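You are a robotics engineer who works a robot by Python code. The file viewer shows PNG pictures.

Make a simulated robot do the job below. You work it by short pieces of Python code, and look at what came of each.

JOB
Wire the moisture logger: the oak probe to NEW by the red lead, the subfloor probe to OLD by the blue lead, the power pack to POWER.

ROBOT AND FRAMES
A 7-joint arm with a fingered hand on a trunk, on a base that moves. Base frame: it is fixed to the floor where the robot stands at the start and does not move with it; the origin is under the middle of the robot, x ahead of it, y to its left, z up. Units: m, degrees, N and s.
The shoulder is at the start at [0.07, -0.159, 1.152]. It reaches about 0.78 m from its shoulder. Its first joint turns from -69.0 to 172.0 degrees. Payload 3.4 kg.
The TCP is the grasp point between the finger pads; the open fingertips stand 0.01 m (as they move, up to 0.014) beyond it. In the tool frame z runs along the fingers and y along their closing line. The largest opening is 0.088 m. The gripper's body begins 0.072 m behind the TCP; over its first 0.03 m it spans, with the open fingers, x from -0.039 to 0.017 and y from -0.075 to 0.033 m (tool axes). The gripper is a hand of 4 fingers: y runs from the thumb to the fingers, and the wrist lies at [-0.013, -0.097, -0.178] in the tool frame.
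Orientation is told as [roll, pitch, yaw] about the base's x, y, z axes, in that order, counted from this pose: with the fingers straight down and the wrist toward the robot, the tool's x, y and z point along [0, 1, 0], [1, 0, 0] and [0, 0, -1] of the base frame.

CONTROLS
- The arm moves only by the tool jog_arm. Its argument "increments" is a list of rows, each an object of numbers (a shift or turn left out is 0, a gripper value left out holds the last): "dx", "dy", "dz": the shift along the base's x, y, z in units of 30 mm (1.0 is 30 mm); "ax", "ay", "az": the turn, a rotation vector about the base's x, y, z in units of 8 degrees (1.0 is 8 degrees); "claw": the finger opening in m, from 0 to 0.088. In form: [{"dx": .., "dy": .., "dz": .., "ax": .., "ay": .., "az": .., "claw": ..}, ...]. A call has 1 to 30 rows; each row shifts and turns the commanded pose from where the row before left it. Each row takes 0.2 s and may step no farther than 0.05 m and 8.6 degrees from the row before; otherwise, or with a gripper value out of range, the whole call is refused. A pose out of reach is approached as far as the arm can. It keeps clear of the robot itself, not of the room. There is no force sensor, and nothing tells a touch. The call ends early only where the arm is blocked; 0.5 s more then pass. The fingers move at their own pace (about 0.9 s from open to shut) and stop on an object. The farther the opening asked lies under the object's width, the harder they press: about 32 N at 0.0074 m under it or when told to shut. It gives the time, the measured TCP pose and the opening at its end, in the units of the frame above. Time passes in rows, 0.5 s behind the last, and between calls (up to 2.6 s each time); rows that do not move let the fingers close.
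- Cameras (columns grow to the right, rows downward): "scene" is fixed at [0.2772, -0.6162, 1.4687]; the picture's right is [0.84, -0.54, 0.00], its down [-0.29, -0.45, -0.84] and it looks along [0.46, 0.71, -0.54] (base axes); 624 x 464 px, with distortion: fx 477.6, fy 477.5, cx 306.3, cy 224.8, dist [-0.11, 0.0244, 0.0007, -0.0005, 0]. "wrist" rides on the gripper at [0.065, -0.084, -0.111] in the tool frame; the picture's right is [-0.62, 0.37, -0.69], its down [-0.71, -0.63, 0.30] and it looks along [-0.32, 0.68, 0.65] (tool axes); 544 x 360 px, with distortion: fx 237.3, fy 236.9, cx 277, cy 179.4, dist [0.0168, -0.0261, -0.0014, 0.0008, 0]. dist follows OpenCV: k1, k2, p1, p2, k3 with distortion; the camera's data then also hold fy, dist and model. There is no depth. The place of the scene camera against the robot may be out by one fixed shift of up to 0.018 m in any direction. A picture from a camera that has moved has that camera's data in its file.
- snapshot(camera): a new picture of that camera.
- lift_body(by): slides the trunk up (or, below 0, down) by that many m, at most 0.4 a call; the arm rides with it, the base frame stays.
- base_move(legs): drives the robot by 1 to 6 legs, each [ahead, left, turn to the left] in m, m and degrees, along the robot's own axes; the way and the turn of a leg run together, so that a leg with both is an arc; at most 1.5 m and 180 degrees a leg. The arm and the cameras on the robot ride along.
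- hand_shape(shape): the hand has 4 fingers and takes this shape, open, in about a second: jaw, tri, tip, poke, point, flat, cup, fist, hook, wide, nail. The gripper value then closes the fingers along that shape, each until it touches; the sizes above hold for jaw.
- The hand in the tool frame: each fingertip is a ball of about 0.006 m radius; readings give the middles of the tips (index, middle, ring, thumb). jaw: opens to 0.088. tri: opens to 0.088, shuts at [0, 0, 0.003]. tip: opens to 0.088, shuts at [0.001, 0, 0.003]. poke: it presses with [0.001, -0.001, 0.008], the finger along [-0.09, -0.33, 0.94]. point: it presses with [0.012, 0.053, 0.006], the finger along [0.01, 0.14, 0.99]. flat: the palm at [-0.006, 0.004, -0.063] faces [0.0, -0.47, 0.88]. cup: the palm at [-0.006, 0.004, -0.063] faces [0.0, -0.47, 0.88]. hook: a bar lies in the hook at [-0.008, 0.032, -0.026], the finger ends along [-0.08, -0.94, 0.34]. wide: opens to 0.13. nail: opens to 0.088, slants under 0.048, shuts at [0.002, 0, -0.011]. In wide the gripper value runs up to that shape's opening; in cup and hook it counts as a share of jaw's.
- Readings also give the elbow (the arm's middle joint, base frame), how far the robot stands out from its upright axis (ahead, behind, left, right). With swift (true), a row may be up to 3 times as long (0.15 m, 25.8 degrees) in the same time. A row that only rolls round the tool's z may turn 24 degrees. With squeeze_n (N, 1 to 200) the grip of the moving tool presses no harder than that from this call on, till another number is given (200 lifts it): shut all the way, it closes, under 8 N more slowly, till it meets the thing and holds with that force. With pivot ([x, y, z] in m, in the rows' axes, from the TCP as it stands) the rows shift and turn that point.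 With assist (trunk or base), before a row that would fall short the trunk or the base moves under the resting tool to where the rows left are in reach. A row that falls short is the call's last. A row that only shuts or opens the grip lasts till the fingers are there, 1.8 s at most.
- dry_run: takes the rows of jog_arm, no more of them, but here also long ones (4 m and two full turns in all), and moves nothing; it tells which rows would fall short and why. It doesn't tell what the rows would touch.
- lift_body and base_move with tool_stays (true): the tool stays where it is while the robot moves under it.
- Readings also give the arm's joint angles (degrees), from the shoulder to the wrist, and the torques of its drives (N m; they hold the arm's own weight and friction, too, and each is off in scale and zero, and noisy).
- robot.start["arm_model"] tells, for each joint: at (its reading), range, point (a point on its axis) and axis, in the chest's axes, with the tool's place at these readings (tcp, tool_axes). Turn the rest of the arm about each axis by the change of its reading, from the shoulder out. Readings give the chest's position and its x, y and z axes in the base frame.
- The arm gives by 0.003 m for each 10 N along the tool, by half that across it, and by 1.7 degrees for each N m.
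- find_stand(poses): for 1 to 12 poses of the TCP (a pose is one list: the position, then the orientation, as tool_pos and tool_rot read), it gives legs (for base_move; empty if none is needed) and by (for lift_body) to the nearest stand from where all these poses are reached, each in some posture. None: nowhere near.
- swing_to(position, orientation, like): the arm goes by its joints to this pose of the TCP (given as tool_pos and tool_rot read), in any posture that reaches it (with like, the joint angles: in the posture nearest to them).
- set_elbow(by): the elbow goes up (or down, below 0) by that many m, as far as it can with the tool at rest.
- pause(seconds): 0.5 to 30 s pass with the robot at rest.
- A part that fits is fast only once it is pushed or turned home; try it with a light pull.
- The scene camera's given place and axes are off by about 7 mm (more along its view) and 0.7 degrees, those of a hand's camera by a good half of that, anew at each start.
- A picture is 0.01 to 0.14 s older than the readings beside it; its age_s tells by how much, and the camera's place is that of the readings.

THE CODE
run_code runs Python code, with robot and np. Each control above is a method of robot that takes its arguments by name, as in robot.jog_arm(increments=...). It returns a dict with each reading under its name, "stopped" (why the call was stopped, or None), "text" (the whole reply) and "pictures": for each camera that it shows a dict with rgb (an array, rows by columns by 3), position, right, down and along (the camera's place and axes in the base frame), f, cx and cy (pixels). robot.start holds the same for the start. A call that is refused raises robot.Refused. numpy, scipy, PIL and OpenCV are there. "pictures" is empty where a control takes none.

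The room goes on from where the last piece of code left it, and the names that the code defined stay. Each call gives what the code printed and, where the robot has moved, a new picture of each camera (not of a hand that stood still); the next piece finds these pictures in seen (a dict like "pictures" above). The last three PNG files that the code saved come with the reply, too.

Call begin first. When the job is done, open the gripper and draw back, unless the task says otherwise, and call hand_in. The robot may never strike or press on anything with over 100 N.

Request:
begin()

```text
The code runs in /workdir/runs/start0.
time: 0.0
tool_pos: [0.4122, -0.167, 1.2647]
tool_rot: [0.1, 0.0, 0.1]
grip_width: 0.0877
shape: jaw
fingertips: [[0.0048, 0.0492, 0.0017], [-0.0089, 0.05, 0.0028], [-0.0226, 0.0496, 0.0003], [-0.0006, -0.0505, 0.0012]]
joint angles: [169.6, 53.2, 53.2, 108.8, -67.4, -82.0, 45.9]
joint torques: [5.22, -4.85, 3.79, -3.13, -0.19, 0.31, 0.03]
elbow: [0.1221, -0.3697, 1.3327]
trunk travel left (down, up): [-0.775, 0.065]
robot x, y, heading: [0.0035, 0.0047, 0.1]
stands out: [0.476, 0.225, 0.222, 0.446]
chest position: [0.0004, -0.0021, 1.1519]
chest axes: [[1.0, 0.0, -0.0001], [0.0, 1.0, 0.0014], [0.0001, -0.0014, 1.0]]
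at 0 s; pictures: scene, wrist
```

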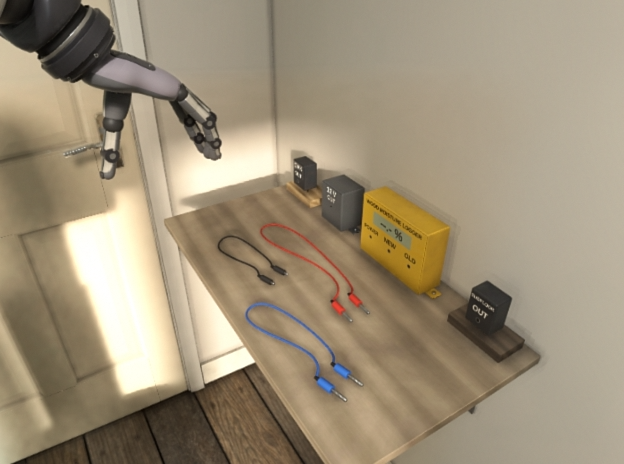

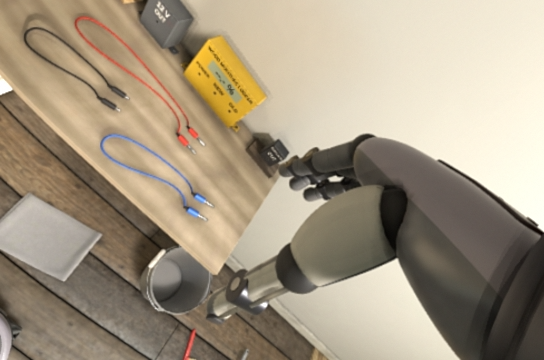

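```python
import numpy as np, cv2
from PIL import Image
s=robot.start
for k,v in s.items():
    if k!='pictures': print(k,':',v)
for c,p in s['pictures'].items():
    print(c,{k:(v if k!='rgb' else v.shape) for k,v in p.items()})
def save(name,img,scale=1,box=None):
    if box is not None:
        img=img[box[1]:box[3],box[0]:box[2]]
    im=cv2.resize(img,None,fx=scale,fy=scale,interpolation=cv2.INTER_CUBIC)
    Image.fromarray(im).save(name)
save('a.png',s['pictures']['scene']['rgb'],4,(260,130,560,380))
save('b.png',s['pictures']['scene']['rgb'],4,(200,200,400,420))
save('c.png',s['pictures']['wrist']['rgb'],3,(0,0,320,260))
```

```text
stopped : None
text : time: 0.0
tool_pos: [0.4122, -0.167, 1.2647]
tool_rot: [0.1, 0.0, 0.1]
grip_width: 0.0877
shape: jaw
fingertips: [[0.0048, 0.0492, 0.0017], [-0.0089, 0.05, 0.0028], [-0.0226, 0.0496, 0.0003], [-0.0006, -0.0505, 0.0012]]
joint angles: [169.6, 53.2, 53.2, 108.8, -67.4, -82.0, 45.9]
joint torques: [5.22, -4.85, 3.79, -3.13, -0.19, 0.31, 0.03]
elbow: [0.1221, -0.3697, 1.3327]
trunk travel left (down, up): [-0.775, 0.065]
robot x, y, heading: [0.0035, 0.0047, 0.1]
stands out: [0.476, 0.225, 0.222, 0.446]
chest position: [0.0004, -0.0021, 1.1519]
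chest axes: [[1.0, 0.0, -0.0001], [0.0, 1.0, 0.0014], [0.0001, -0.0014, 1.0]]
time : 0.0
tool_pos : [0.4122, -0.167, 1.2647]
tool_rot : [0.1, 0.0, 0.1]
grip_width : 0.0877
shape : jaw
fingertips : [[0.0048, 0.0492, 0.0017], [-0.0089, 0.05, 0.0028], [-0.0226, 0.0496, 0.0003], [-0.0006, -0.0505, 0.0012]]
joint angles : [169.6, 53.2, 53.2, 108.8, -67.4, -82.0, 45.9]
joint torques : [5.22, -4.85, 3.79, -3.13, -0.19, 0.31, 0.03]
elbow : [0.1221, -0.3697, 1.3327]
trunk travel left (down, up) : [-0.775, 0.065]
robot x, y, heading : [0.0035, 0.0047, 0.1]
stands out : [0.476, 0.225, 0.222, 0.446]
chest position : [0.0004, -0.0021, 1.1519]
chest axes : [[1.0, 0.0, -0.0001], [0.0, 1.0, 0.0014], [0.0001, -0.0014, 1.0]]
arm_model : {'at': [169.58, 53.21, 53.15, 108.75, -67.39, -82.03, 45.88], 'range': [[-66.0, 170.0], [-23.0, 147.0], [-147.0, 147.0], [2.0, 144.0], [-164.0, 164.0], [-115.0, 115.0], [-172.0, 172.0]], 'point': [[0.0699, -0.0906, 0.0004], [0.0699, -0.1572, 0.0005], [0.0789, -0.2244, 0.05], [0.1203, -0.3673, 0.1804], [0.1889, -0.318, 0.2296], [0.3148, -0.1765, 0.29], [0.348, -0.1766, 0.2461]], 'axis': [[0.0, -1.0, 0.0014], [0.9835, -0.0002, -0.1807], [0.1082, -0.8001, 0.59], [-0.7003, 0.3599, 0.6165], [0.6334, 0.7117, 0.3039], [0.5732, -0.6953, 0.4335], [0.6026, -0.0007, -0.798]], 'slides': [False, False, False, False, False, False, False], 'tcp': [0.4119, -0.1641, 0.1123], 'tool_axes': [[-0.0004, 1.0, -0.0012], [1.0, 0.0004, 0.001], [0.001, -0.0012, -1.0]]}
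scene {'position': array([ 0.2772, -0.6162,  1.4687]), 'right': array([ 0.8416, -0.5401,  0.    ]), 'down': array([-0.2903, -0.4524, -0.8432]), 'along': array([ 0.4554,  0.7097, -0.5375]), 'f': 477.6, 'cx': 306.3, 'cy': 224.8, 'fy': 477.5, 'dist': array([-0.11  ,  0.0244,  0.0007, -0.0005,  0.    ]), 'model': 'radial', 'age_s': 0.084, 'rgb': (464, 624, 3)}
wrist {'position': array([ 0.3297, -0.102 ,  1.3737]), 'right': array([ 0.367 , -0.6204,  0.693 ]), 'down': array([-0.6305, -0.7138, -0.305 ]), 'along': array([ 0.6839, -0.325 , -0.6531]), 'f': 237.3, 'cx': 277.0, 'cy': 179.4, 'fy': 236.9, 'dist': array([ 0.0168, -0.0261, -0.0014,  0.0008,  0.    ]), 'model': 'radial', 'age_s': 0.043, 'rgb': (360, 544, 3)}
at 0 s; pictures: a.png, b.png, c.png
```

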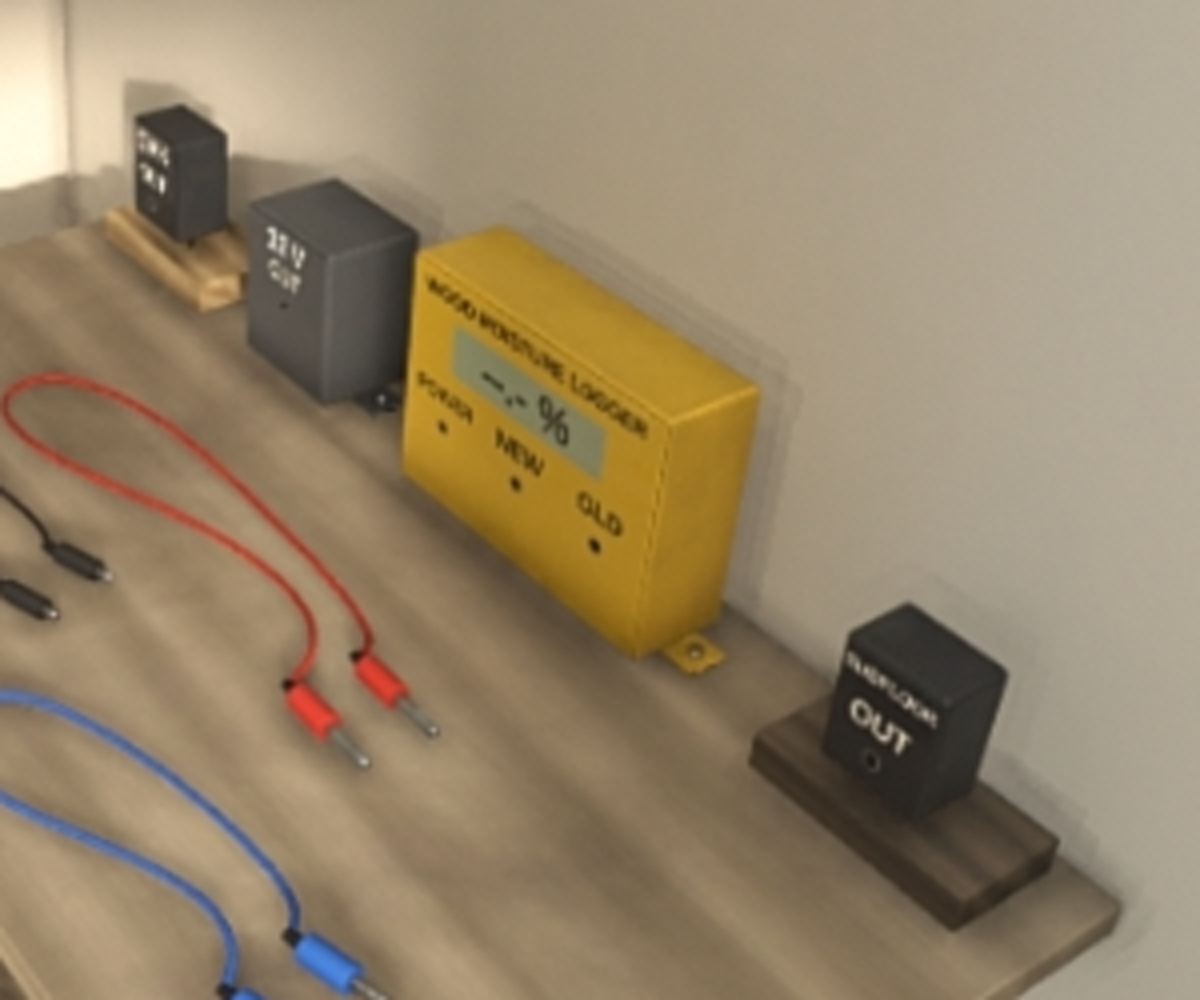

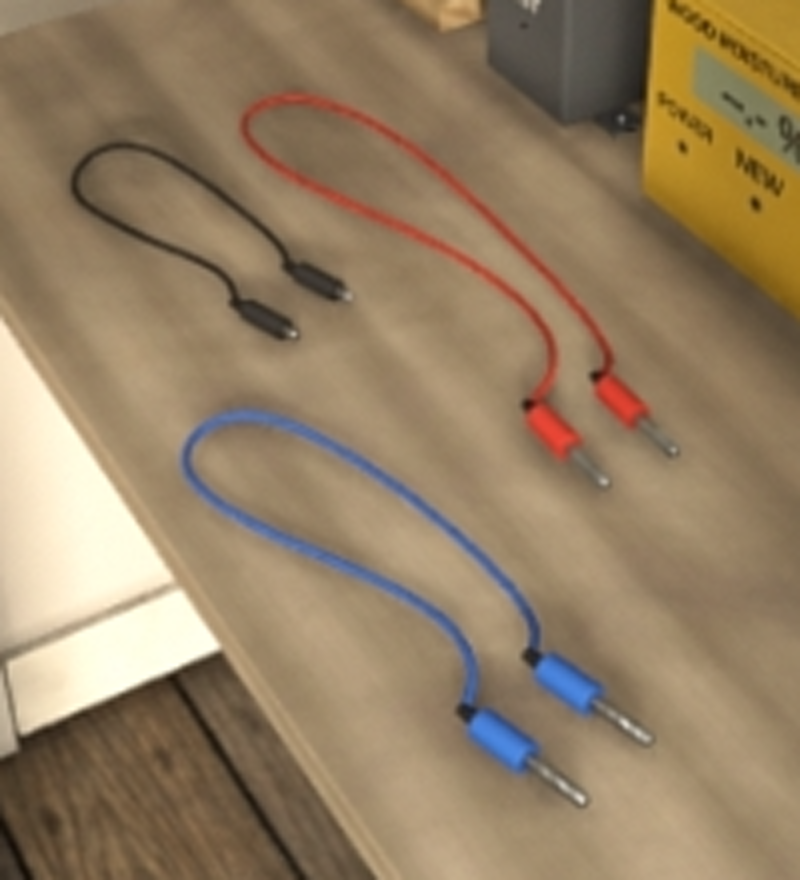

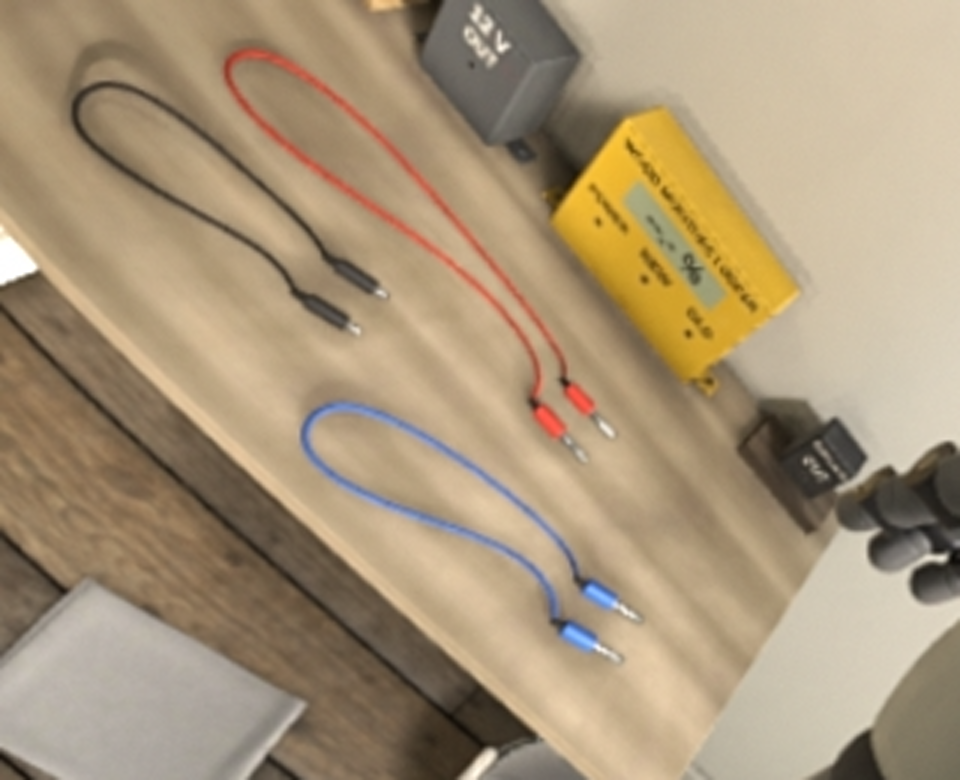

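```python
from scipy.spatial.transform import Rotation as Rot
def K_of(p): return np.array([[p['f'],0,p['cx']],[0,p['fy'],p['cy']],[0,0,1.]])
def Rc(p): return np.array([p['right'],p['down'],p['along']]).T
def ray(p,uv):
    n=cv2.undistortPoints(np.array([[uv]],float),K_of(p),np.array(p['dist'],float))[0,0]
    d=Rc(p)@np.array([n[0],n[1],1.]); return np.array(p['position'],float),d/np.linalg.norm(d)
def proj(p,X):
    X=np.atleast_2d(np.array(X,float)); Y=(X-p['position'])@Rc(p)
    return cv2.projectPoints(Y,np.zeros(3),np.zeros(3),K_of(p),np.array(p['dist'],float))[0][:,0].squeeze()
def tri(obs):
    A=np.zeros((3,3));b=np.zeros(3)
    rs=[ray(p,uv) for p,uv in obs]
    for o,d in rs:
        M=np.eye(3)-np.outer(d,d);A+=M;b+=M@o
    X=np.linalg.solve(A,b)
    return X,[round(float(np.linalg.norm(np.cross(X-o,d)))*1000,1) for o,d in rs]
def onplane(p,uv,ax,val):
    o,d=ray(p,uv);return o+d*(val-o[ax])/d[ax]
S0=s['pictures']['scene'];W0=s['pictures']['wrist']
def A(x,y): return (260+(x+.5)/4-.5,130+(y+.5)/4-.5)
def B(x,y): return (200+(x+.5)/4-.5,200+(y+.5)/4-.5)
def C(x,y): return ((x+.5)/3-.5,(y+.5)/3-.5)
np.set_printoptions(precision=4,suppress=True,linewidth=160)
P={'POWER':(A(442,428),C(598,222)),'NEW':(A(516,484),C(644,280)),'OLD':(A(594,546),C(688,334)),'12V':(A(284,305),C(471,65)),
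'red1tip':(B(675,452),C(612,435)),'red1back':(B(597,376),C(565,381)),'red2tip':(B(605,484),C(584,459)),'red2back':(B(528,404),C(535,402)),
'blue1tip':(B(650,741),C(638,618)),'blue1back':(B(530,656),C(580,580)),'blue2tip':(B(586,802),C(620,659)),'blue2back':(B(464,711),C(556,622)),
'blk1tip':(B(350,297),C(386,296)),'blk1back':(B(290,266),C(330,260)),'blk2tip':(B(296,336),C(358,331)),'blk2back':(B(236,300),C(297,292)),
'logBR':(A(638,658),C(690,381)),'logBL':(A(404,470),C(553,220)),'logTL':(A(418,255),C(626,118)),'logTR':(A(672,420),C(775,316)),'tabcorner':((384,462),(218,274))}
for k,(a,b) in P.items(): print(k,*tri([(S0,a),(W0,b)]))
```

```text
POWER [0.8493 0.0187 0.9074] [5.8, 5.8]
NEW [ 0.8503 -0.0397  0.9047] [5.1, 5.1]
OLD [ 0.8502 -0.0986  0.9029] [5.2, 5.2]
12V [0.847  0.1617 0.9138] [6.1, 6.1]
red1tip [ 0.7388 -0.1207  0.855 ] [7.0, 7.0]
red1back [ 0.736  -0.0631  0.862 ] [7.3, 7.3]
red2tip [ 0.699  -0.1197  0.8548] [7.4, 7.4]
red2back [ 0.6966 -0.0621  0.8629] [8.4, 8.4]
blue1tip [ 0.6301 -0.2426  0.8472] [7.4, 7.4]
blue1back [ 0.6128 -0.1847  0.8549] [8.9, 8.9]
blue2tip [ 0.5918 -0.2521  0.8464] [8.0, 8.0]
blue2back [ 0.5746 -0.1929  0.8529] [8.8, 8.8]
blk1tip [0.6682 0.0558 0.8615] [8.5, 8.5]
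blk1back [0.6531 0.0907 0.8655] [8.9, 8.9]
blk2tip [0.6309 0.0443 0.8607] [9.4, 9.4]
blk2back [0.617  0.0814 0.8647] [9.5, 9.5]
logBR [ 0.8574 -0.1331  0.8548] [7.6, 7.6]
logBL [0.8524 0.0492 0.8626] [7.6, 7.6]
logTL [0.8486 0.0486 0.9988] [5.9, 5.9]
logTR [ 0.849  -0.1341  0.9958] [3.5, 3.5]
tabcorner [ 0.5447 -0.3654  0.8394] [21.5, 21.5]
at 0 s; pictures: none, as the robot has not moved
```

```python
import time,datetime
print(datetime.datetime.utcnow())
for k,uv in {'tray1':(29,192),'tray2':(101,235),'tray3':(66,281),'tray4':(0,250),'bucket':(178,285),'red':(192,335),'base':(15,335)}.items():
    print(k,onplane(W0,uv,2,0.0 if k!='base' else 0.1))
for uv in [(165,219),(384,462),(540,356),(278,174)]: print(onplane(S0,uv,2,0.85))
for uv in [(0,75),(218,274),(279,175)]: print(onplane(W0,uv,2,0.85))
save('a.png',W0['rgb'],3,(0,150,330,360))
for sh in ['tip','nail','tri','jaw']:
    r=robot.hand_shape(shape=sh)
    print(sh,r['grip_width'],r['fingertips'])
    for w in [0.04,0.02,0.011,0.0]:
        r=robot.jog_arm(increments=[{'claw':w}])
        print('  ',w,r['grip_width'],r['fingertips'])
        if w==0.011: globals()['im_'+sh]=r['pictures']
    r=robot.jog_arm(increments=[{'claw':0.088}])
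print(r.keys(), r['pictures'].keys())
save('b.png',np.vstack([np.hstack([globals()['im_'+sh]['scene']['rgb'][20:220,60:260] for sh in pr]) for pr in [('tip','nail'),('tri','jaw')]]),3)
save('c.png',np.vstack([np.hstack([globals()['im_'+sh]['wrist']['rgb'][100:300,200:450] for sh in pr]) for pr in [('tip','nail'),('tri','jaw')]]),3)
```

```text
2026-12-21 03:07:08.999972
tray1 [0.5821 0.186  0.    ]
tray2 [ 0.6205 -0.1378  0.    ]
tray3 [ 0.4064 -0.177   0.    ]
tray4 [0.3631 0.0772 0.    ]
bucket [ 0.6477 -0.5919  0.    ]
red [ 0.5003 -0.8148  0.    ]
base [ 0.1821 -0.1734  0.1   ]
[0.521  0.4127 0.85  ]
[ 0.5633 -0.3686  0.85  ]
[ 0.9136 -0.3716  0.85  ]
[0.8804 0.4757 0.85  ]
[0.5306 0.1923 0.85  ]
[ 0.5182 -0.354   0.85  ]
[ 0.9    -0.3607  0.85  ]
tip 0.0859 [[0.0013, 0.0476, 0.0022], [-0.0069, -0.0023, -0.0362], [-0.0214, -0.0061, -0.0416], [-0.0006, -0.0505, 0.0012]]
   0.04 0.0393 [[-0.0001, 0.0261, 0.0031], [-0.0086, -0.003, -0.0387], [-0.0209, -0.0056, -0.0458], [-0.0001, -0.0263, 0.0031]]
   0.02 0.02 [[0.001, 0.0152, 0.003], [-0.0068, -0.0024, -0.0404], [-0.0209, -0.0056, -0.0458], [0.0001, -0.0161, 0.002]]
   0.011 0.0081 [[0.0002, 0.0112, 0.0039], [-0.0069, -0.0023, -0.04], [-0.021, -0.006, -0.0464], [0.0002, -0.0123, 0.0024]]
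   0.0 0.0 [[0.006, -0.0181, -0.007], [-0.0064, -0.002, -0.0429], [-0.0212, -0.0057, -0.0499], [-0.0037, 0.0103, -0.0043]]
nail 0.0809 [[0.0, 0.0482, 0.0025], [-0.0081, -0.0027, -0.0397], [-0.0202, -0.006, -0.0469], [0.0, -0.0504, 0.0006]]
   0.04 0.0415 [[0.0002, 0.0268, -0.0116], [-0.0081, -0.0027, -0.0397], [-0.0217, -0.0055, -0.0461], [0.0011, -0.0264, -0.0108]]
   0.02 0.0193 [[0.002, 0.0153, -0.0099], [-0.0075, -0.0026, -0.0408], [-0.0206, -0.0056, -0.0467], [0.0018, -0.0165, -0.0115]]
   0.011 0.0088 [[0.0025, 0.0115, -0.011], [-0.0068, -0.0033, -0.0386], [-0.0206, -0.0056, -0.0467], [0.0021, -0.0109, -0.0112]]
   0.0 0.0 [[0.004, 0.0036, -0.0103], [-0.0077, -0.0034, -0.0419], [-0.0211, -0.0058, -0.0496], [0.0018, -0.005, -0.0122]]
tri 0.0802 [[0.0075, 0.0483, 0.0021], [-0.0079, 0.0447, 0.0039], [-0.0214, -0.0052, -0.0467], [-0.0002, -0.0501, 0.0006]]
   0.04 0.0411 [[0.0074, 0.028, 0.004], [-0.0079, 0.0267, 0.0037], [-0.0207, -0.0055, -0.0456], [0.0001, -0.0262, 0.0022]]
   0.02 0.018 [[0.0068, 0.0149, 0.0028], [-0.0074, 0.0163, 0.0042], [-0.0207, -0.0055, -0.0456], [-0.0004, -0.0162, 0.003]]
   0.011 0.0095 [[0.007, 0.0119, 0.0042], [-0.0076, 0.0113, 0.003], [-0.0207, -0.0055, -0.0456], [0.0, -0.0117, 0.003]]
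   0.0 0.0 [[0.0065, -0.0004, 0.001], [-0.0096, 0.0008, 0.0029], [-0.0209, -0.0056, -0.0479], [-0.0012, -0.0022, 0.0014]]
jaw 0.0808 [[0.0046, 0.0491, 0.0019], [-0.0092, 0.0505, 0.0024], [-0.0231, 0.0464, 0.0007], [0.0005, -0.0513, 0.001]]
   0.04 0.0394 [[0.0052, 0.026, 0.0031], [-0.0095, 0.0259, 0.003], [-0.0232, 0.0264, -0.0005], [-0.0003, -0.0268, 0.0035]]
   0.02 0.0215 [[0.0047, 0.0152, 0.0032], [-0.0091, 0.0166, 0.0025], [-0.0232, 0.0157, -0.0005], [0.0002, -0.0155, 0.0021]]
   0.011 0.0104 [[0.0055, 0.0112, 0.0035], [-0.0095, 0.0106, 0.0037], [-0.0227, 0.0122, -0.0005], [0.0002, -0.0119, 0.0014]]
   0.0 0.0 [[0.0044, 0.0, 0.0026], [-0.0087, 0.0025, 0.0025], [-0.0231, 0.0019, 0.0007], [-0.0013, 0.0039, 0.0005]]
dict_keys(['stopped', 'text', 'time', 'tool_pos', 'tool_rot', 'grip_width', 'shape', 'fingertips', 'joint angles', 'joint torques', 'elbow', "joints allow a turn about the tool's z of", 'trunk travel left (down, up)', 'robot x, y, heading', 'stands out', 'chest position', 'chest axes', 'pictures']) dict_keys([])
Traceback (most recent call last):
  File "code3", line 18, in <module>
    save('b.png',np.vstack([np.hstack([globals()['im_'+sh]['scene']['rgb'][20:220,60:260] for sh in pr]) for pr in [('tip','nail'),('tri','jaw')]]),3)
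                                       ~~~~~~~~~~~~~~~~~~~^^^^^^^^^
KeyError: 'scene'
at 41 s; pictures: scene, wrist, a.png
```

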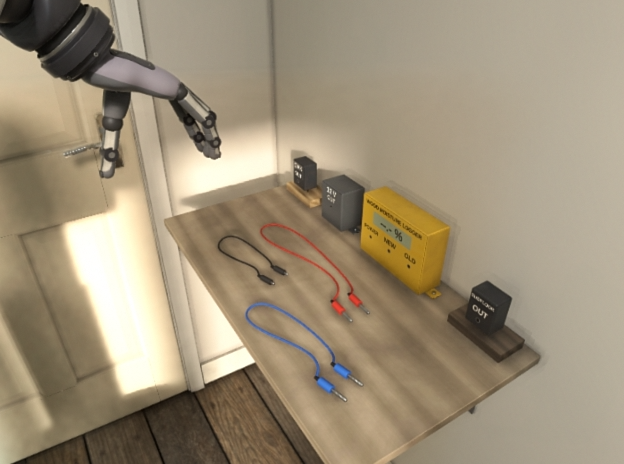

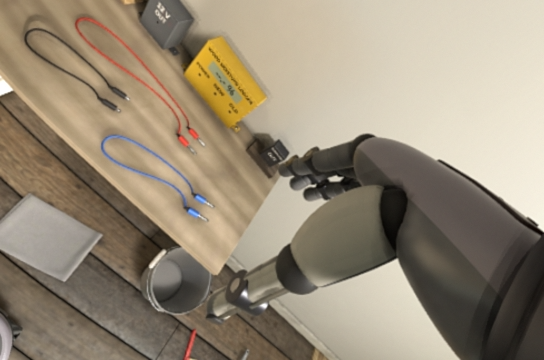

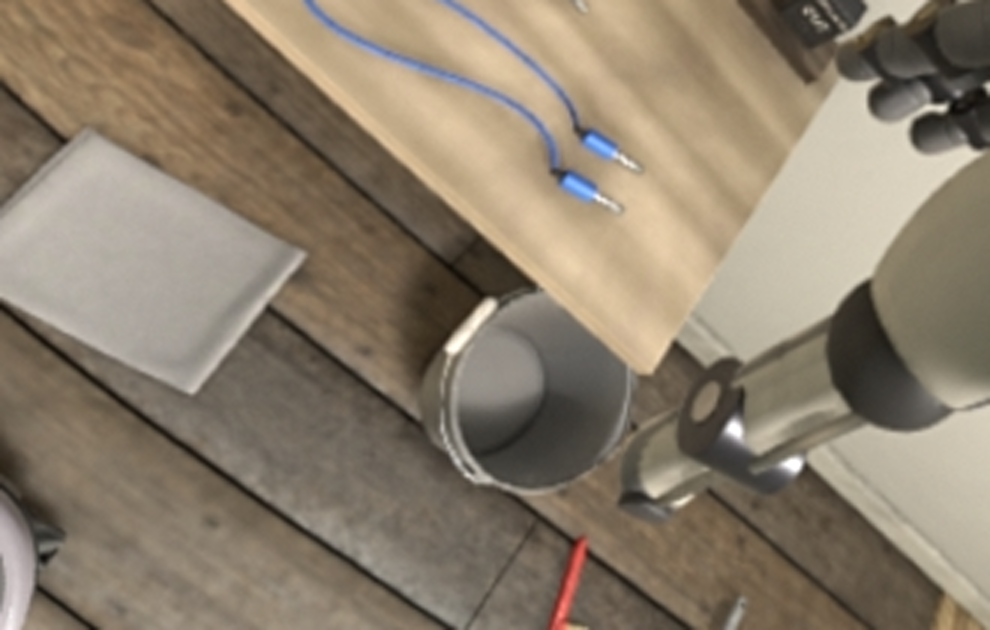

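```python
from scipy.optimize import least_squares
AM=s['arm_model']
R0=np.array([[0,1,0],[1,0,0],[0,0,-1.]]).T
def rpy2R(rpy): return Rot.from_euler('xyz',rpy,degrees=True).as_matrix()@R0
def R2rpy(R): return Rot.from_matrix(R@R0.T).as_euler('xyz',degrees=True)
AX=np.array(AM['axis']);AX/=np.linalg.norm(AX,axis=1)[:,None];PT=np.array(AM['point']);Q0=np.array(AM['at']);RG=np.array(AM['range'])
def rod(a,t):
    K=np.array([[0,-a[2],a[1]],[a[2],0,-a[0]],[-a[1],a[0],0]]);return np.eye(3)+np.sin(t)*K+(1-np.cos(t))*K@K
def fk(q):
    R=np.eye(3);t=np.zeros(3);pts=[]
    for i in range(7):
        pts.append(R@PT[i]+t)
        Ri=rod(AX[i],np.radians(q[i]-Q0[i]));t=t+R@(PT[i]-Ri@PT[i]);R=R@Ri
    return R@np.array(AM['tcp'])+t,R@np.array(AM['tool_axes']).T,pts
def Rz(d): return rod(np.array([0,0,1.]),np.radians(d))
def ik(p,R,base,q0):
    bx,by,h,z=base;Rb=Rz(h);pl=Rb.T@(np.array(p)-[bx,by,z]);Rl=Rb.T@R
    def f(q):
        a,b,_=fk(q);return np.r_[(a-pl)*100,Rot.from_matrix(b@Rl.T).as_rotvec()*20,(q-RG.mean(1))/(RG[:,1]-RG[:,0])*0.05]
    r=least_squares(f,np.clip(q0,RG[:,0]+1,RG[:,1]-1),bounds=(RG[:,0],RG[:,1]),max_nfev=60)
    return r.x,np.linalg.norm(r.fun[:6]),Rb@fk(r.x)[2][3]+[bx,by,z]
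def gripR(head,a,roll=0):
    # plug axis horizontal, heading 'head' (deg, 0=+x); hand tilted by a; roll about plug axis
    ar=np.radians(a)
    R=np.array([[-np.cos(ar),0,-np.sin(ar)],[0,1,0],[np.sin(ar),0,-np.cos(ar)]]).T
    return Rz(head)@rod(np.array([1.,0,0]),np.radians(roll))@R
a=35
poses={'red':([0.72,-0.08,0.856],-90),'blue':([0.6,-0.2,0.856],-73),'blk':([0.64,0.07,0.856],-68),'oak':([0.835,0.3,0.9],0),'12v':([0.835,0.16,0.9],0),'new':([0.835,-0.04,0.9],0),'sub':([0.835,-0.27,0.9],0)}
for base in [(0.09,0.0,30,1.15),(0.09,0.0,45,1.15),(0.09,0.0,60,1.15),(0.09,-0.05,45,1.08),(0.09,-0.05,60,1.08)]:
    print(base)
    for k,(p,h) in poses.items():
        q,e,el=ik(p,gripR(h,a),base,np.array([60,40,20,70,0,-30,0.]))
        print('  ',k,np.round(q),round(e,2),el)
print(robot.find_stand(poses=[list(p)+list(R2rpy(gripR(h,a))) for p,h in poses.values()]))
```

```text
(0.09, 0.0, 30, 1.15)
   red [ 104.   53.   43.   94. -132.  -75.   75.] 0.0 [ 0.494  -0.1919  1.1767]
   blue [ 151.   53.  -26.  131. -164.  -57.  100.] 0.0 [ 0.4299 -0.2534  1.2753]
   blk [ 112.   28.   34.  107. -129.  -71.   89.] 0.0 [ 0.5003 -0.0825  1.2223]
   oak [ 81.   5.  77.  11. -55. -29. -81.] 2.57 [0.4666 0.0409 1.1005]
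   12v [ 93.  32.  56.  46. -36. -23. -85.] 0.0 [ 0.51   -0.0888  1.1462]
   new [  98.   61.   54.   60.  -24.  -30. -111.] 0.0 [ 0.4824 -0.223   1.1566]
   sub [  80.   60.   40.   11.   19.  -69. -142.] 0.88 [ 0.4756 -0.2279  1.1031]
(0.09, 0.0, 45, 1.15)
   red [ 129.   34.  -16.  102. -116.  -43.  103.] 0.0 [ 0.5031 -0.0391  1.2721]
   blue [121.  23. -48. 133.  -7.  55. -10.] 0.0 [0.4994 0.0069 1.2621]
   blk [ 122.   47.   19.  116. -134.  -73.   93.] 0.0 [ 0.5194 -0.0719  1.2323]
   oak [ 89.  29.  55.  29. -36. -25. -77.] 0.0 [0.5126 0.0377 1.128 ]
   12v [103.  57.  46.  63. -41. -17. -81.] 0.0 [ 0.5285 -0.1     1.169 ]
   new [  98.   86.   61.   67.  -39.  -33. -106.] 0.0 [ 0.4786 -0.2261  1.1433]
   sub [  72.   77.   29.   11.   40.  -73. -147.] 0.93 [ 0.4865 -0.2072  1.1032]
(0.09, 0.0, 60, 1.15)
   red [103.  12. -54. 106. -12.  11.  39.] 0.0 [0.4633 0.172  1.196 ]
   blue [105.  33. -59. 131. -15.  64.  12.] 0.0 [0.5195 0.0839 1.1941]
   blk [ 138.   40.  -16.  123. -134.  -57.  113.] 0.0 [0.502  0.0281 1.2879]
   oak [100.  56.  44.  52. -45. -17. -68.] 0.0 [0.5392 0.022  1.1613]
   12v [123.  82.  31.  71. -57. -20. -74.] 0.0 [ 0.5281 -0.1058  1.1596]
   new [ 152.   63.  -54.   68.   65.  -45. -165.] 0.0 [ 0.5182 -0.093   1.2362]
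   sub [ 122.   97.  -27.   11.   46.  -75. -150.] 2.02 [ 0.4863 -0.1797  1.1038]
(0.09, -0.05, 45, 1.08)
   red [ 140.   57.    8.  104. -119.  -74.   78.] 0.0 [ 0.5004 -0.1919  1.1815]
   blue [138.   9. -49. 142.  -2.  42. -15.] 0.0 [ 0.4342 -0.0188  1.272 ]
   blk [ 121.   50.   37.  114. -126.  -84.   79.] 0.0 [ 0.519  -0.1322  1.1615]
   oak [ 89.  18.  66.  11. -48. -37. -74.] 0.85 [0.487  0.0397 1.0656]
   12v [110.  51.  46.  60. -51. -24. -66.] 0.0 [ 0.5276 -0.1215  1.1277]
   new [109.  85.  64.  73. -61. -39. -83.] 0.0 [ 0.4833 -0.2694  1.0855]
   sub [ 150.   71.  -37.   41.   31.  -63. -145.] 0.0 [ 0.4818 -0.2619  1.1355]
(0.09, -0.05, 60, 1.08)
   red [133.  17. -45. 109. -98. -19. 104.] 0.0 [0.4526 0.0576 1.2436]
   blue [119.  16. -68. 142. -22.  54.  15.] 0.0 [0.4667 0.082  1.1998]
   blk [ 150.   40.   -9.  123. -119.  -62.   95.] 0.0 [ 0.4839 -0.0452  1.2505]
   oak [103.  48.  48.  42. -50. -27. -61.] 0.0 [0.5299 0.0093 1.1087]
   12v [124.  77.  41.  70. -72. -29. -57.] 0.0 [ 0.533  -0.1343  1.1077]
   new [131. 111.  63.  75. -82. -54. -81.] 0.0 [ 0.4719 -0.2447  1.0223]
   sub [ 120.   78.  -84.   29.  104.  -87. -152.] 0.0 [ 0.5166 -0.1846  1.0931]
{'stopped': None, 'text': 'legs: [[0.225, 0.075, 0.0]]\nby: 0.0', 'legs': [[0.225, 0.075, 0.0]], 'by': 0.0, 'pictures': {}}
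at 41 s; pictures: scene, wrist
```

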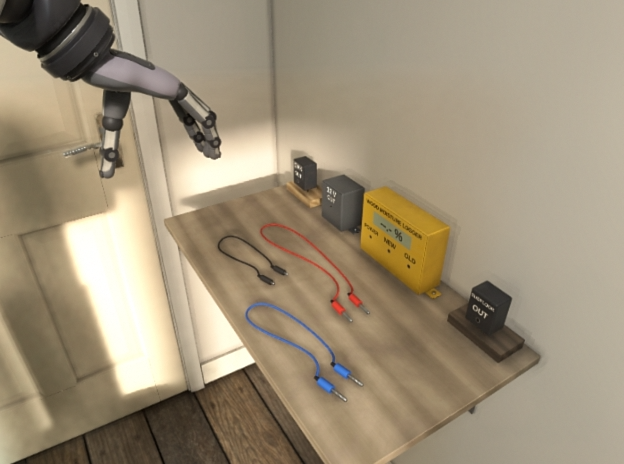

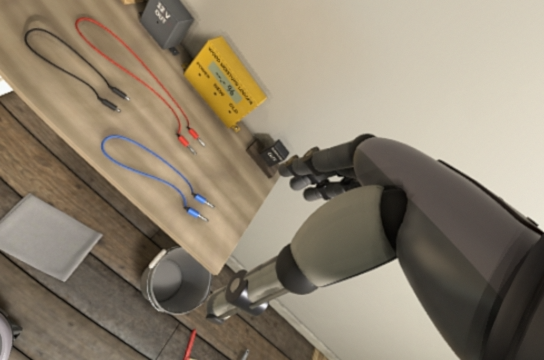

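```python
LAST={}
def upd(r):
    global LAST
    if 'tool_pos' in r: LAST=r
    return r
def cur(): return np.array(LAST['tool_pos']),rpy2R(LAST['tool_rot'])
def st():
    print('t',LAST['time'],'pos',LAST['tool_pos'],'rot',LAST['tool_rot'],'w',LAST['grip_width'],'q',LAST['joint angles'],'elbow',LAST['elbow'],'stop',LAST['stopped'])
SH=[]
def snap(cam='wrist'):
    r=robot.snapshot(camera=cam);p=dict(r['pictures'][cam]);upd(r)
    p['tp'],p['tR']=cur();p['tips']=np.array(LAST['fingertips']);p['cam']=cam;p['id']=len(SH);SH.append(p);return p
r=robot.snapshot(camera='wrist');print(r.keys(),r['text'])
upd(robot.base_move(legs=[[0,0,50]]));print(LAST['text'])
w=snap()
```

```text
dict_keys(['stopped', 'text', 'taken', 'pictures']) taken
time: 44.0
tool_pos: [0.3896, 0.2157, 1.2638]
tool_rot: [0.1, 0.0, 50.9]
grip_width: 0.0877
shape: jaw
fingertips: [[0.006, 0.0492, 0.0023], [-0.009, 0.0506, 0.0029], [-0.0223, 0.0499, -0.0003], [-0.0007, -0.0503, 0.0008]]
joint angles: [169.6, 53.0, 53.2, 108.6, -67.2, -82.0, 46.0]
joint torques: [5.36, -4.36, 3.82, -3.08, -0.22, 0.32, 0.04]
elbow: [0.3611, -0.14, 1.3324]
trunk travel left (down, up): [-0.775, 0.065]
robot x, y, heading: [-0.0007, 0.0026, 50.8]
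stands out: [0.477, 0.243, 0.245, 0.445]
chest position: [0.0011, -0.0004, 1.1522]
chest axes: [[0.6318, 0.7752, -0.0003], [-0.7752, 0.6318, 0.0012], [0.0011, -0.0005, 1.0]]
at 44 s; pictures: scene, wrist
```

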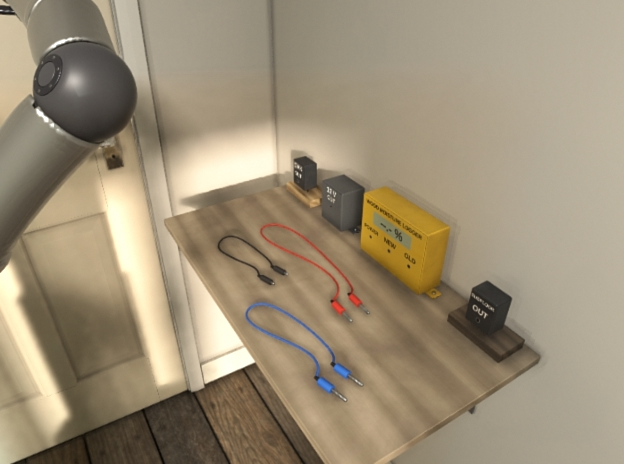

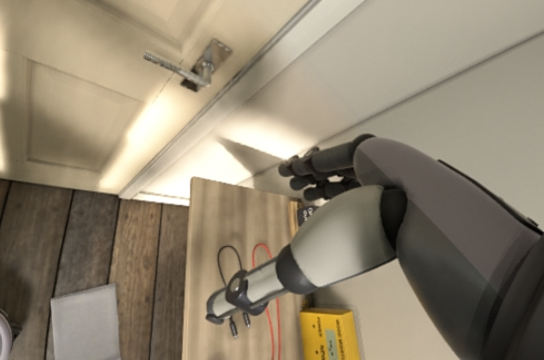

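```python
print(tri([(W0,(29,192)),(w,(116,284))]))
for uv in [(116,284),(51,297),(55,359),(0,179),(120,196),(10,340)]: print(uv,onplane(w,uv,2,0.0),onplane(w,uv,2,0.03))
print(onplane(w,(191,177),2,0.85),onplane(w,(183,359),2,0.85),tri([(S0,(165,219)),(w,(191,177))]))
save('a.png',w['rgb'],4,(0,200,200,360))
print(w['position'],w['tp'],w['tR'].T@(w['position']-w['tp']),w['tR'].T@Rc(w))
```

```text
(array([0.5693, 0.1749, 0.0505]), [3.4, 3.4])
(116, 284) [0.5764 0.1738 0.    ] [0.5701 0.1742 0.03  ]
(51, 297) [0.3487 0.1487 0.    ] [0.3473 0.1496 0.03  ]
(55, 359) [ 0.3811 -0.0827  0.    ] [ 0.379  -0.0767  0.03  ]
(0, 179) [0.1195 0.6124 0.    ] [0.1232 0.6032 0.03  ]
(120, 196) [0.5547 0.5944 0.    ] [0.5489 0.5856 0.03  ]
(10, 340) [0.2274 0.0039 0.    ] [0.2288 0.008  0.03  ]
[0.5331 0.4104 0.85  ] [0.5209 0.0354 0.85  ] (array([0.5243, 0.4066, 0.8562]), [5.4, 5.4])
[0.2876 0.1914 1.3754] [0.3896 0.2157 1.2638] [ 0.064  -0.0832 -0.1115] [[-0.6203 -0.7148 -0.3231]
 [ 0.3684 -0.6291  0.6844]
 [-0.6925  0.3056  0.6536]]
at 44 s; pictures: a.png
```

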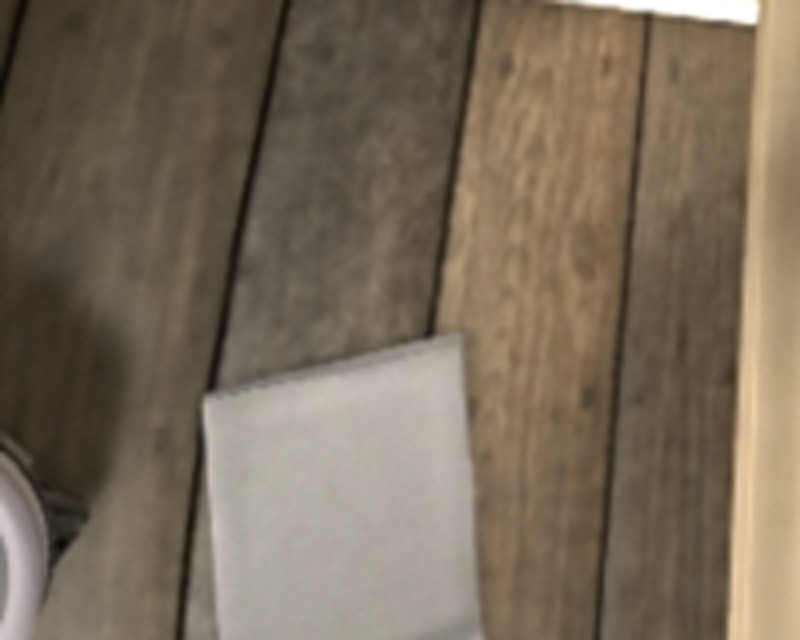

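```python
def base_to(x,y,h=None,**kw):
    bx,by,_=LAST['chest position'];ca=np.array(LAST['chest axes']);bh=np.degrees(np.arctan2(ca[0,1],ca[0,0]))
    d=Rz(-bh)@np.array([x-bx,y-by,0])
    legs=[[float(d[0]),float(d[1]),0]]
    if h is not None and abs(h-bh)>1: legs.append([0,0,float(h-bh)])
    upd(robot.base_move(legs=legs,**kw));print('base',LAST['chest position'],LAST['robot x, y, heading'],LAST['stopped'])
def rows_for(dp,rv,step=0.02,astep=5,n=None):
    if n is None: n=int(max(1,np.ceil(np.linalg.norm(dp)/step),np.ceil(np.linalg.norm(rv)/astep)))
    return [dict(dx=dp[0]/n/.03,dy=dp[1]/n/.03,dz=dp[2]/n/.03,ax=rv[0]/n/8,ay=rv[1]/n/8,az=rv[2]/n/8) for _ in range(n)]
def jog(rows,**kw):
    rows=[{k:float(v) for k,v in r.items()} for r in rows]
    for i in range(0,len(rows),30):
        r=upd(robot.jog_arm(increments=rows[i:i+30],**kw))
        if r['stopped'] or 'short' in r['text']: print('!!',r['stopped'],r['text'][:400]);return False
    return True
def delta(p,R):
    p0,Rr=cur()
    return (np.zeros(3) if p is None else np.array(p)-p0),(np.zeros(3) if R is None else Rot.from_matrix(R@Rr.T).as_rotvec(degrees=True))
def move(p=None,R=None,step=0.02,astep=5,**kw):
    return jog(rows_for(*delta(p,R),step,astep),**kw)
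def rel(dp=(0,0,0),rv=(0,0,0),step=0.02,astep=5,**kw):
    return jog(rows_for(np.array(dp,float),np.array(rv,float),step,astep),**kw)
def dry(p=None,R=None):
    rows=rows_for(*delta(p,R),0.03,8)[:30]
    print(robot.dry_run(increments=[{k:float(v) for k,v in r.items()} for r in rows])['text'])
base_to(0.08,-0.01)
upd(robot.hand_shape(shape='tip'))
dry([0.62,0.0,1.08],gripR(-30,30))
```

```text
base [0.0801, -0.01, 1.1516] [0.0777, -0.007, 50.9] None
every row is in reach
fingertips at the last pose, as now bent (base frame): [[0.644, 0.042, 1.078], [0.607, 0.003, 1.117], [0.614, -0.004, 1.128], [0.595, -0.044, 1.08]]
at 47 s; pictures: scene, wrist
```

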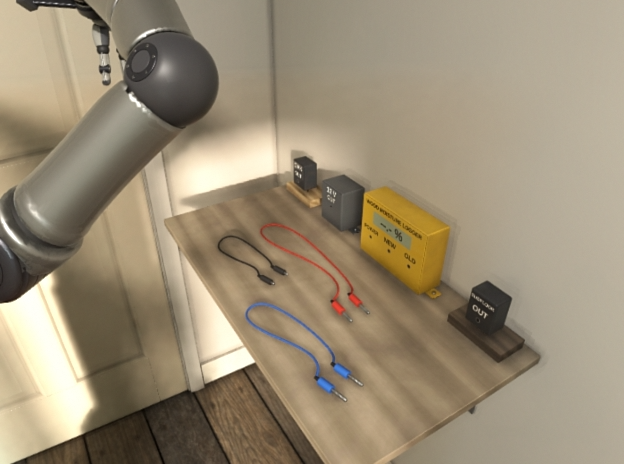

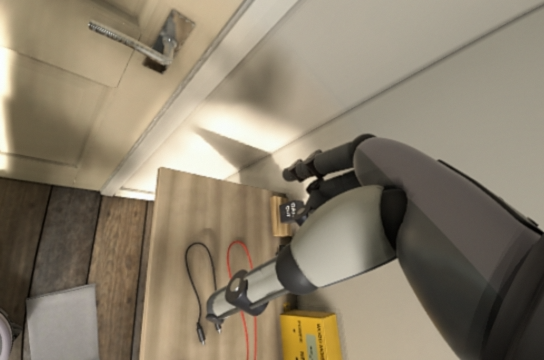

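```python
move([0.62,0.0,1.08],gripR(-30,30),step=0.025);st()
jog([{'claw':0.014}]);st()
w=snap();sc=snap('scene')
print(LAST['text'])
```

```text
t 50.0 pos [0.6213, -0.0014, 1.0798] rot [-30.0, -0.2, 59.9] w 0.0878 q [145.3, 117.3, 69.4, 135.0, -117.6, -92.3, -7.2] elbow [0.415, -0.2579, 1.0598] stop None
t 52.0 pos [0.6212, -0.0014, 1.08] rot [-30.0, -0.2, 59.9] w 0.0147 q [145.3, 117.3, 69.4, 135.0, -117.6, -92.4, -7.1] elbow [0.4155, -0.2622, 1.0598] stop None
time: 52.0
tool_pos: [0.6212, -0.0014, 1.08]
tool_rot: [-30.0, -0.2, 59.9]
grip_width: 0.0147
shape: tip
fingertips: [[0.0004, 0.0116, 0.003], [-0.0082, -0.0025, -0.0395], [-0.0205, -0.0067, -0.047], [-0.0004, -0.0135, 0.0024]]
joint angles: [145.3, 117.3, 69.4, 135.0, -117.6, -92.4, -7.1]
joint torques: [1.93, -7.33, 4.11, 0.39, -0.19, 0.38, 0.03]
elbow: [0.4155, -0.2622, 1.0598]
joints allow a turn about the tool's z of: [30.0, -190.0]
trunk travel left (down, up): [-0.775, 0.065]
robot x, y, heading: [0.0777, -0.007, 50.9]
stands out: [0.383, 0.259, 0.248, 0.486]
chest position: [0.0812, -0.0126, 1.1522]
chest axes: [[0.6305, 0.7762, 0.0003], [-0.7762, 0.6305, 0.0018], [0.0012, -0.0013, 1.0]]
at 52 s; pictures: scene, wrist
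```

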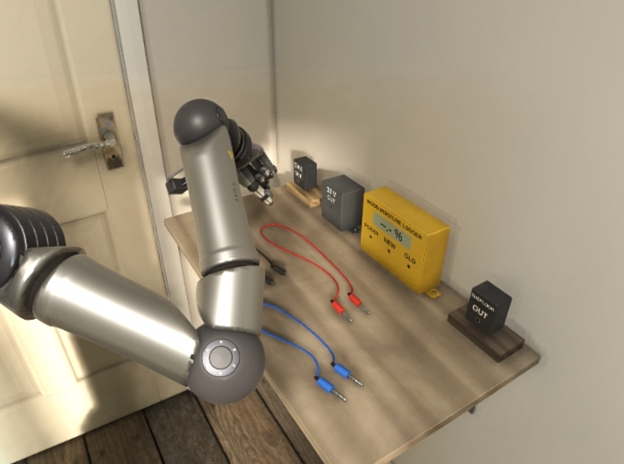

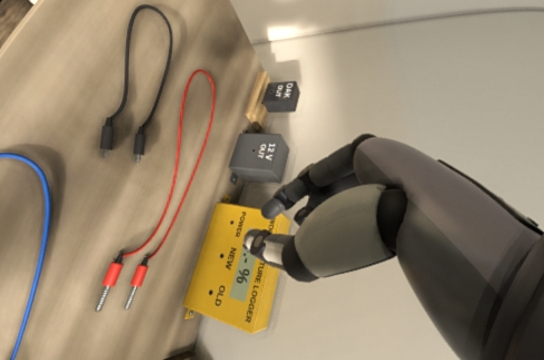

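```python
upd(robot.set_elbow(by=0.12));st()
V=[w]
def view(p,head,a,roll=0,**kw):
    ok=move(p,gripR(head,a,roll),**kw);st();x=snap();V.append(x);return x
view([0.68,0.0,1.0],-30,30)
view([0.74,-0.04,0.96],0,35)
view([0.74,-0.06,0.96],-40,30)
view([0.72,0.04,0.96],-70,30)
save('a.png',np.vstack([np.hstack([V[1]['rgb'],V[2]['rgb']]),np.hstack([V[3]['rgb'],V[4]['rgb']])]),1.5)
```

```text
t 54.0 pos [0.6213, -0.0017, 1.0796] rot [-30.0, -0.2, 59.9] w 0.0165 q [95.4, 118.2, 100.5, 136.7, -113.2, -68.7, 2.8] elbow [0.381, -0.3037, 1.1745] stop None
t 55.6 pos [0.6789, 0.0028, 0.999] rot [-30.0, 0.4, 60.4] w 0.0165 q [90.3, 112.7, 88.6, 124.9, -122.6, -54.0, 3.2] elbow [0.4056, -0.2906, 1.1699] stop None
t 57.4 pos [0.7392, -0.0412, 0.9598] rot [-35.1, -0.4, 90.1] w 0.0165 q [95.4, 114.0, 78.1, 100.1, -73.7, -36.7, -75.4] elbow [0.4, -0.2917, 1.147] stop None
t 59.8 pos [0.7383, -0.0613, 0.9612] rot [-30.0, 0.1, 49.8] w 0.0165 q [89.4, 111.8, 83.3, 110.7, -125.6, -47.3, 4.8] elbow [0.4063, -0.286, 1.1578] stop None
t 61.6 pos [0.7223, 0.0406, 0.9618] rot [-29.9, 0.0, 19.7] w 0.0165 q [93.2, 84.9, 80.5, 107.6, -138.1, -84.0, 48.9] elbow [0.4939, -0.1893, 1.1544] stop None
at 62 s; pictures: scene, wrist, a.png
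```

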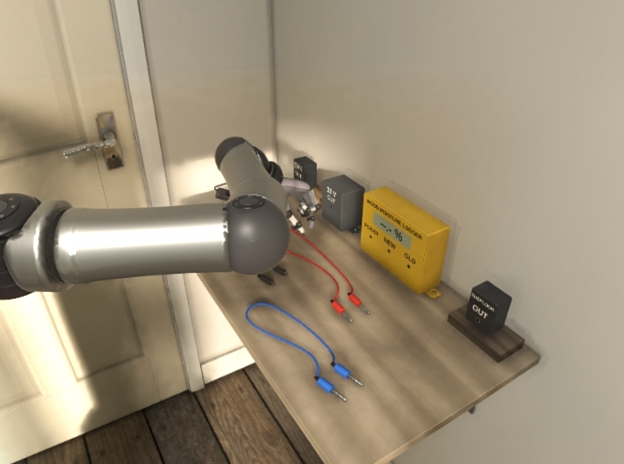

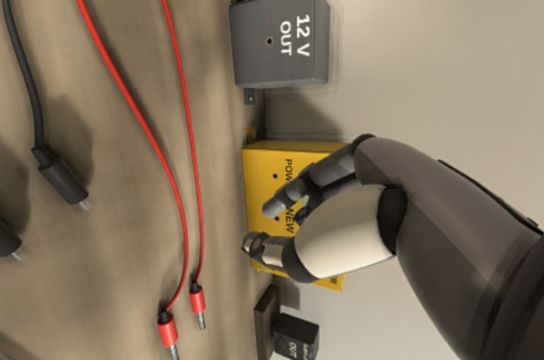

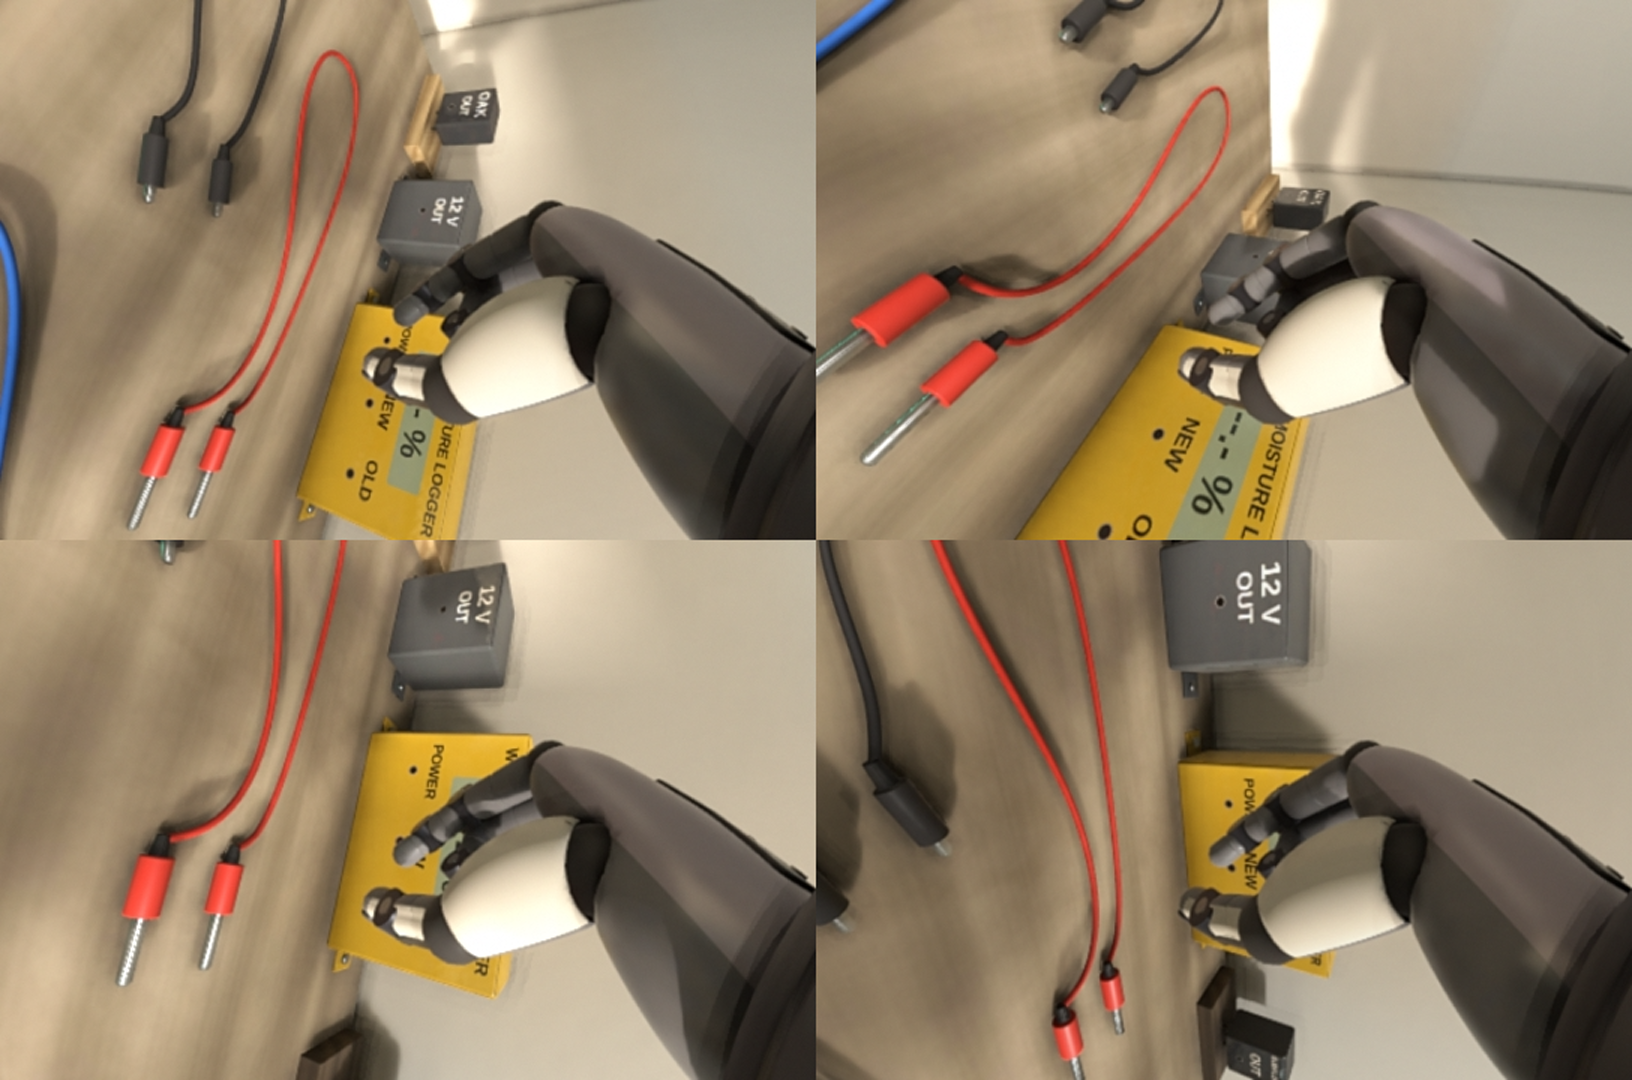

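```python
view([0.76,0.10,0.96],-40,30)
view([0.77,0.13,0.95],0,35)
view([0.76,0.22,0.96],-30,30)
view([0.76,0.27,0.96],-5,35)
save('a.png',np.vstack([np.hstack([V[5]['rgb'],V[6]['rgb']]),np.hstack([V[7]['rgb'],V[8]['rgb']])]),1.5)
view([0.76,-0.12,0.96],-30,35)
view([0.76,-0.27,0.96],-50,35)
view([0.76,-0.33,0.96],-25,35)
view([0.70,-0.25,0.98],-85,25)
save('b.png',np.vstack([np.hstack([V[9]['rgb'],V[10]['rgb']]),np.hstack([V[11]['rgb'],V[12]['rgb']])]),1.5)
```

```text
t 63.4 pos [0.7596, 0.101, 0.9574] rot [-30.1, 0.2, 50.0] w 0.0165 q [94.3, 82.7, 79.2, 99.4, -132.2, -58.3, 21.6] elbow [0.4977, -0.1792, 1.155] stop None
t 65.8 pos [0.7712, 0.1297, 0.9523] rot [-34.9, -0.1, 90.0] w 0.0165 q [94.8, 85.4, 76.3, 90.6, -94.2, -32.0, -43.4] elbow [0.4915, -0.1899, 1.1499] stop None
t 67.7 pos [0.7595, 0.22, 0.9568] rot [-29.9, 0.0, 60.2] w 0.0165 q [95.7, 64.0, 77.5, 85.6, -126.4, -53.9, 17.1] elbow [0.526, -0.0891, 1.1545] stop None
t 69.4 pos [0.76, 0.2716, 0.9611] rot [-35.3, 0.0, 85.1] w 0.0165 q [94.5, 60.7, 76.1, 79.2, -113.4, -36.5, -12.9] elbow [0.5277, -0.0784, 1.1601] stop None
t 74.1 pos [0.7597, -0.1225, 0.9574] rot [-34.8, 0.0, 60.0] w 0.0165 q [97.0, 119.4, 78.9, 103.3, -109.7, -38.5, -29.0] elbow [0.3757, -0.3065, 1.1334] stop None
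t 76.9 pos [0.7595, -0.2702, 0.9603] rot [-35.1, 0.2, 40.2] w 0.0165 q [95.8, 127.6, 81.5, 93.9, -111.6, -39.6, -26.0] elbow [0.3394, -0.3204, 1.135] stop None
t 78.4 pos [0.7615, -0.3301, 0.9605] rot [-34.8, 0.0, 65.0] w 0.0165 q [108.6, 126.5, 82.9, 68.1, -71.1, -54.3, -94.0] elbow [0.3494, -0.3145, 1.1068] stop None
t 81.5 pos [0.6994, -0.2481, 0.9821] rot [-25.4, -0.3, 5.1] w 0.0165 q [88.6, 128.8, 89.3, 110.4, -129.5, -66.2, 28.1] elbow [0.3311, -0.3238, 1.1593] stop None
at 81 s; pictures: scene, wrist, a.png, b.png
```

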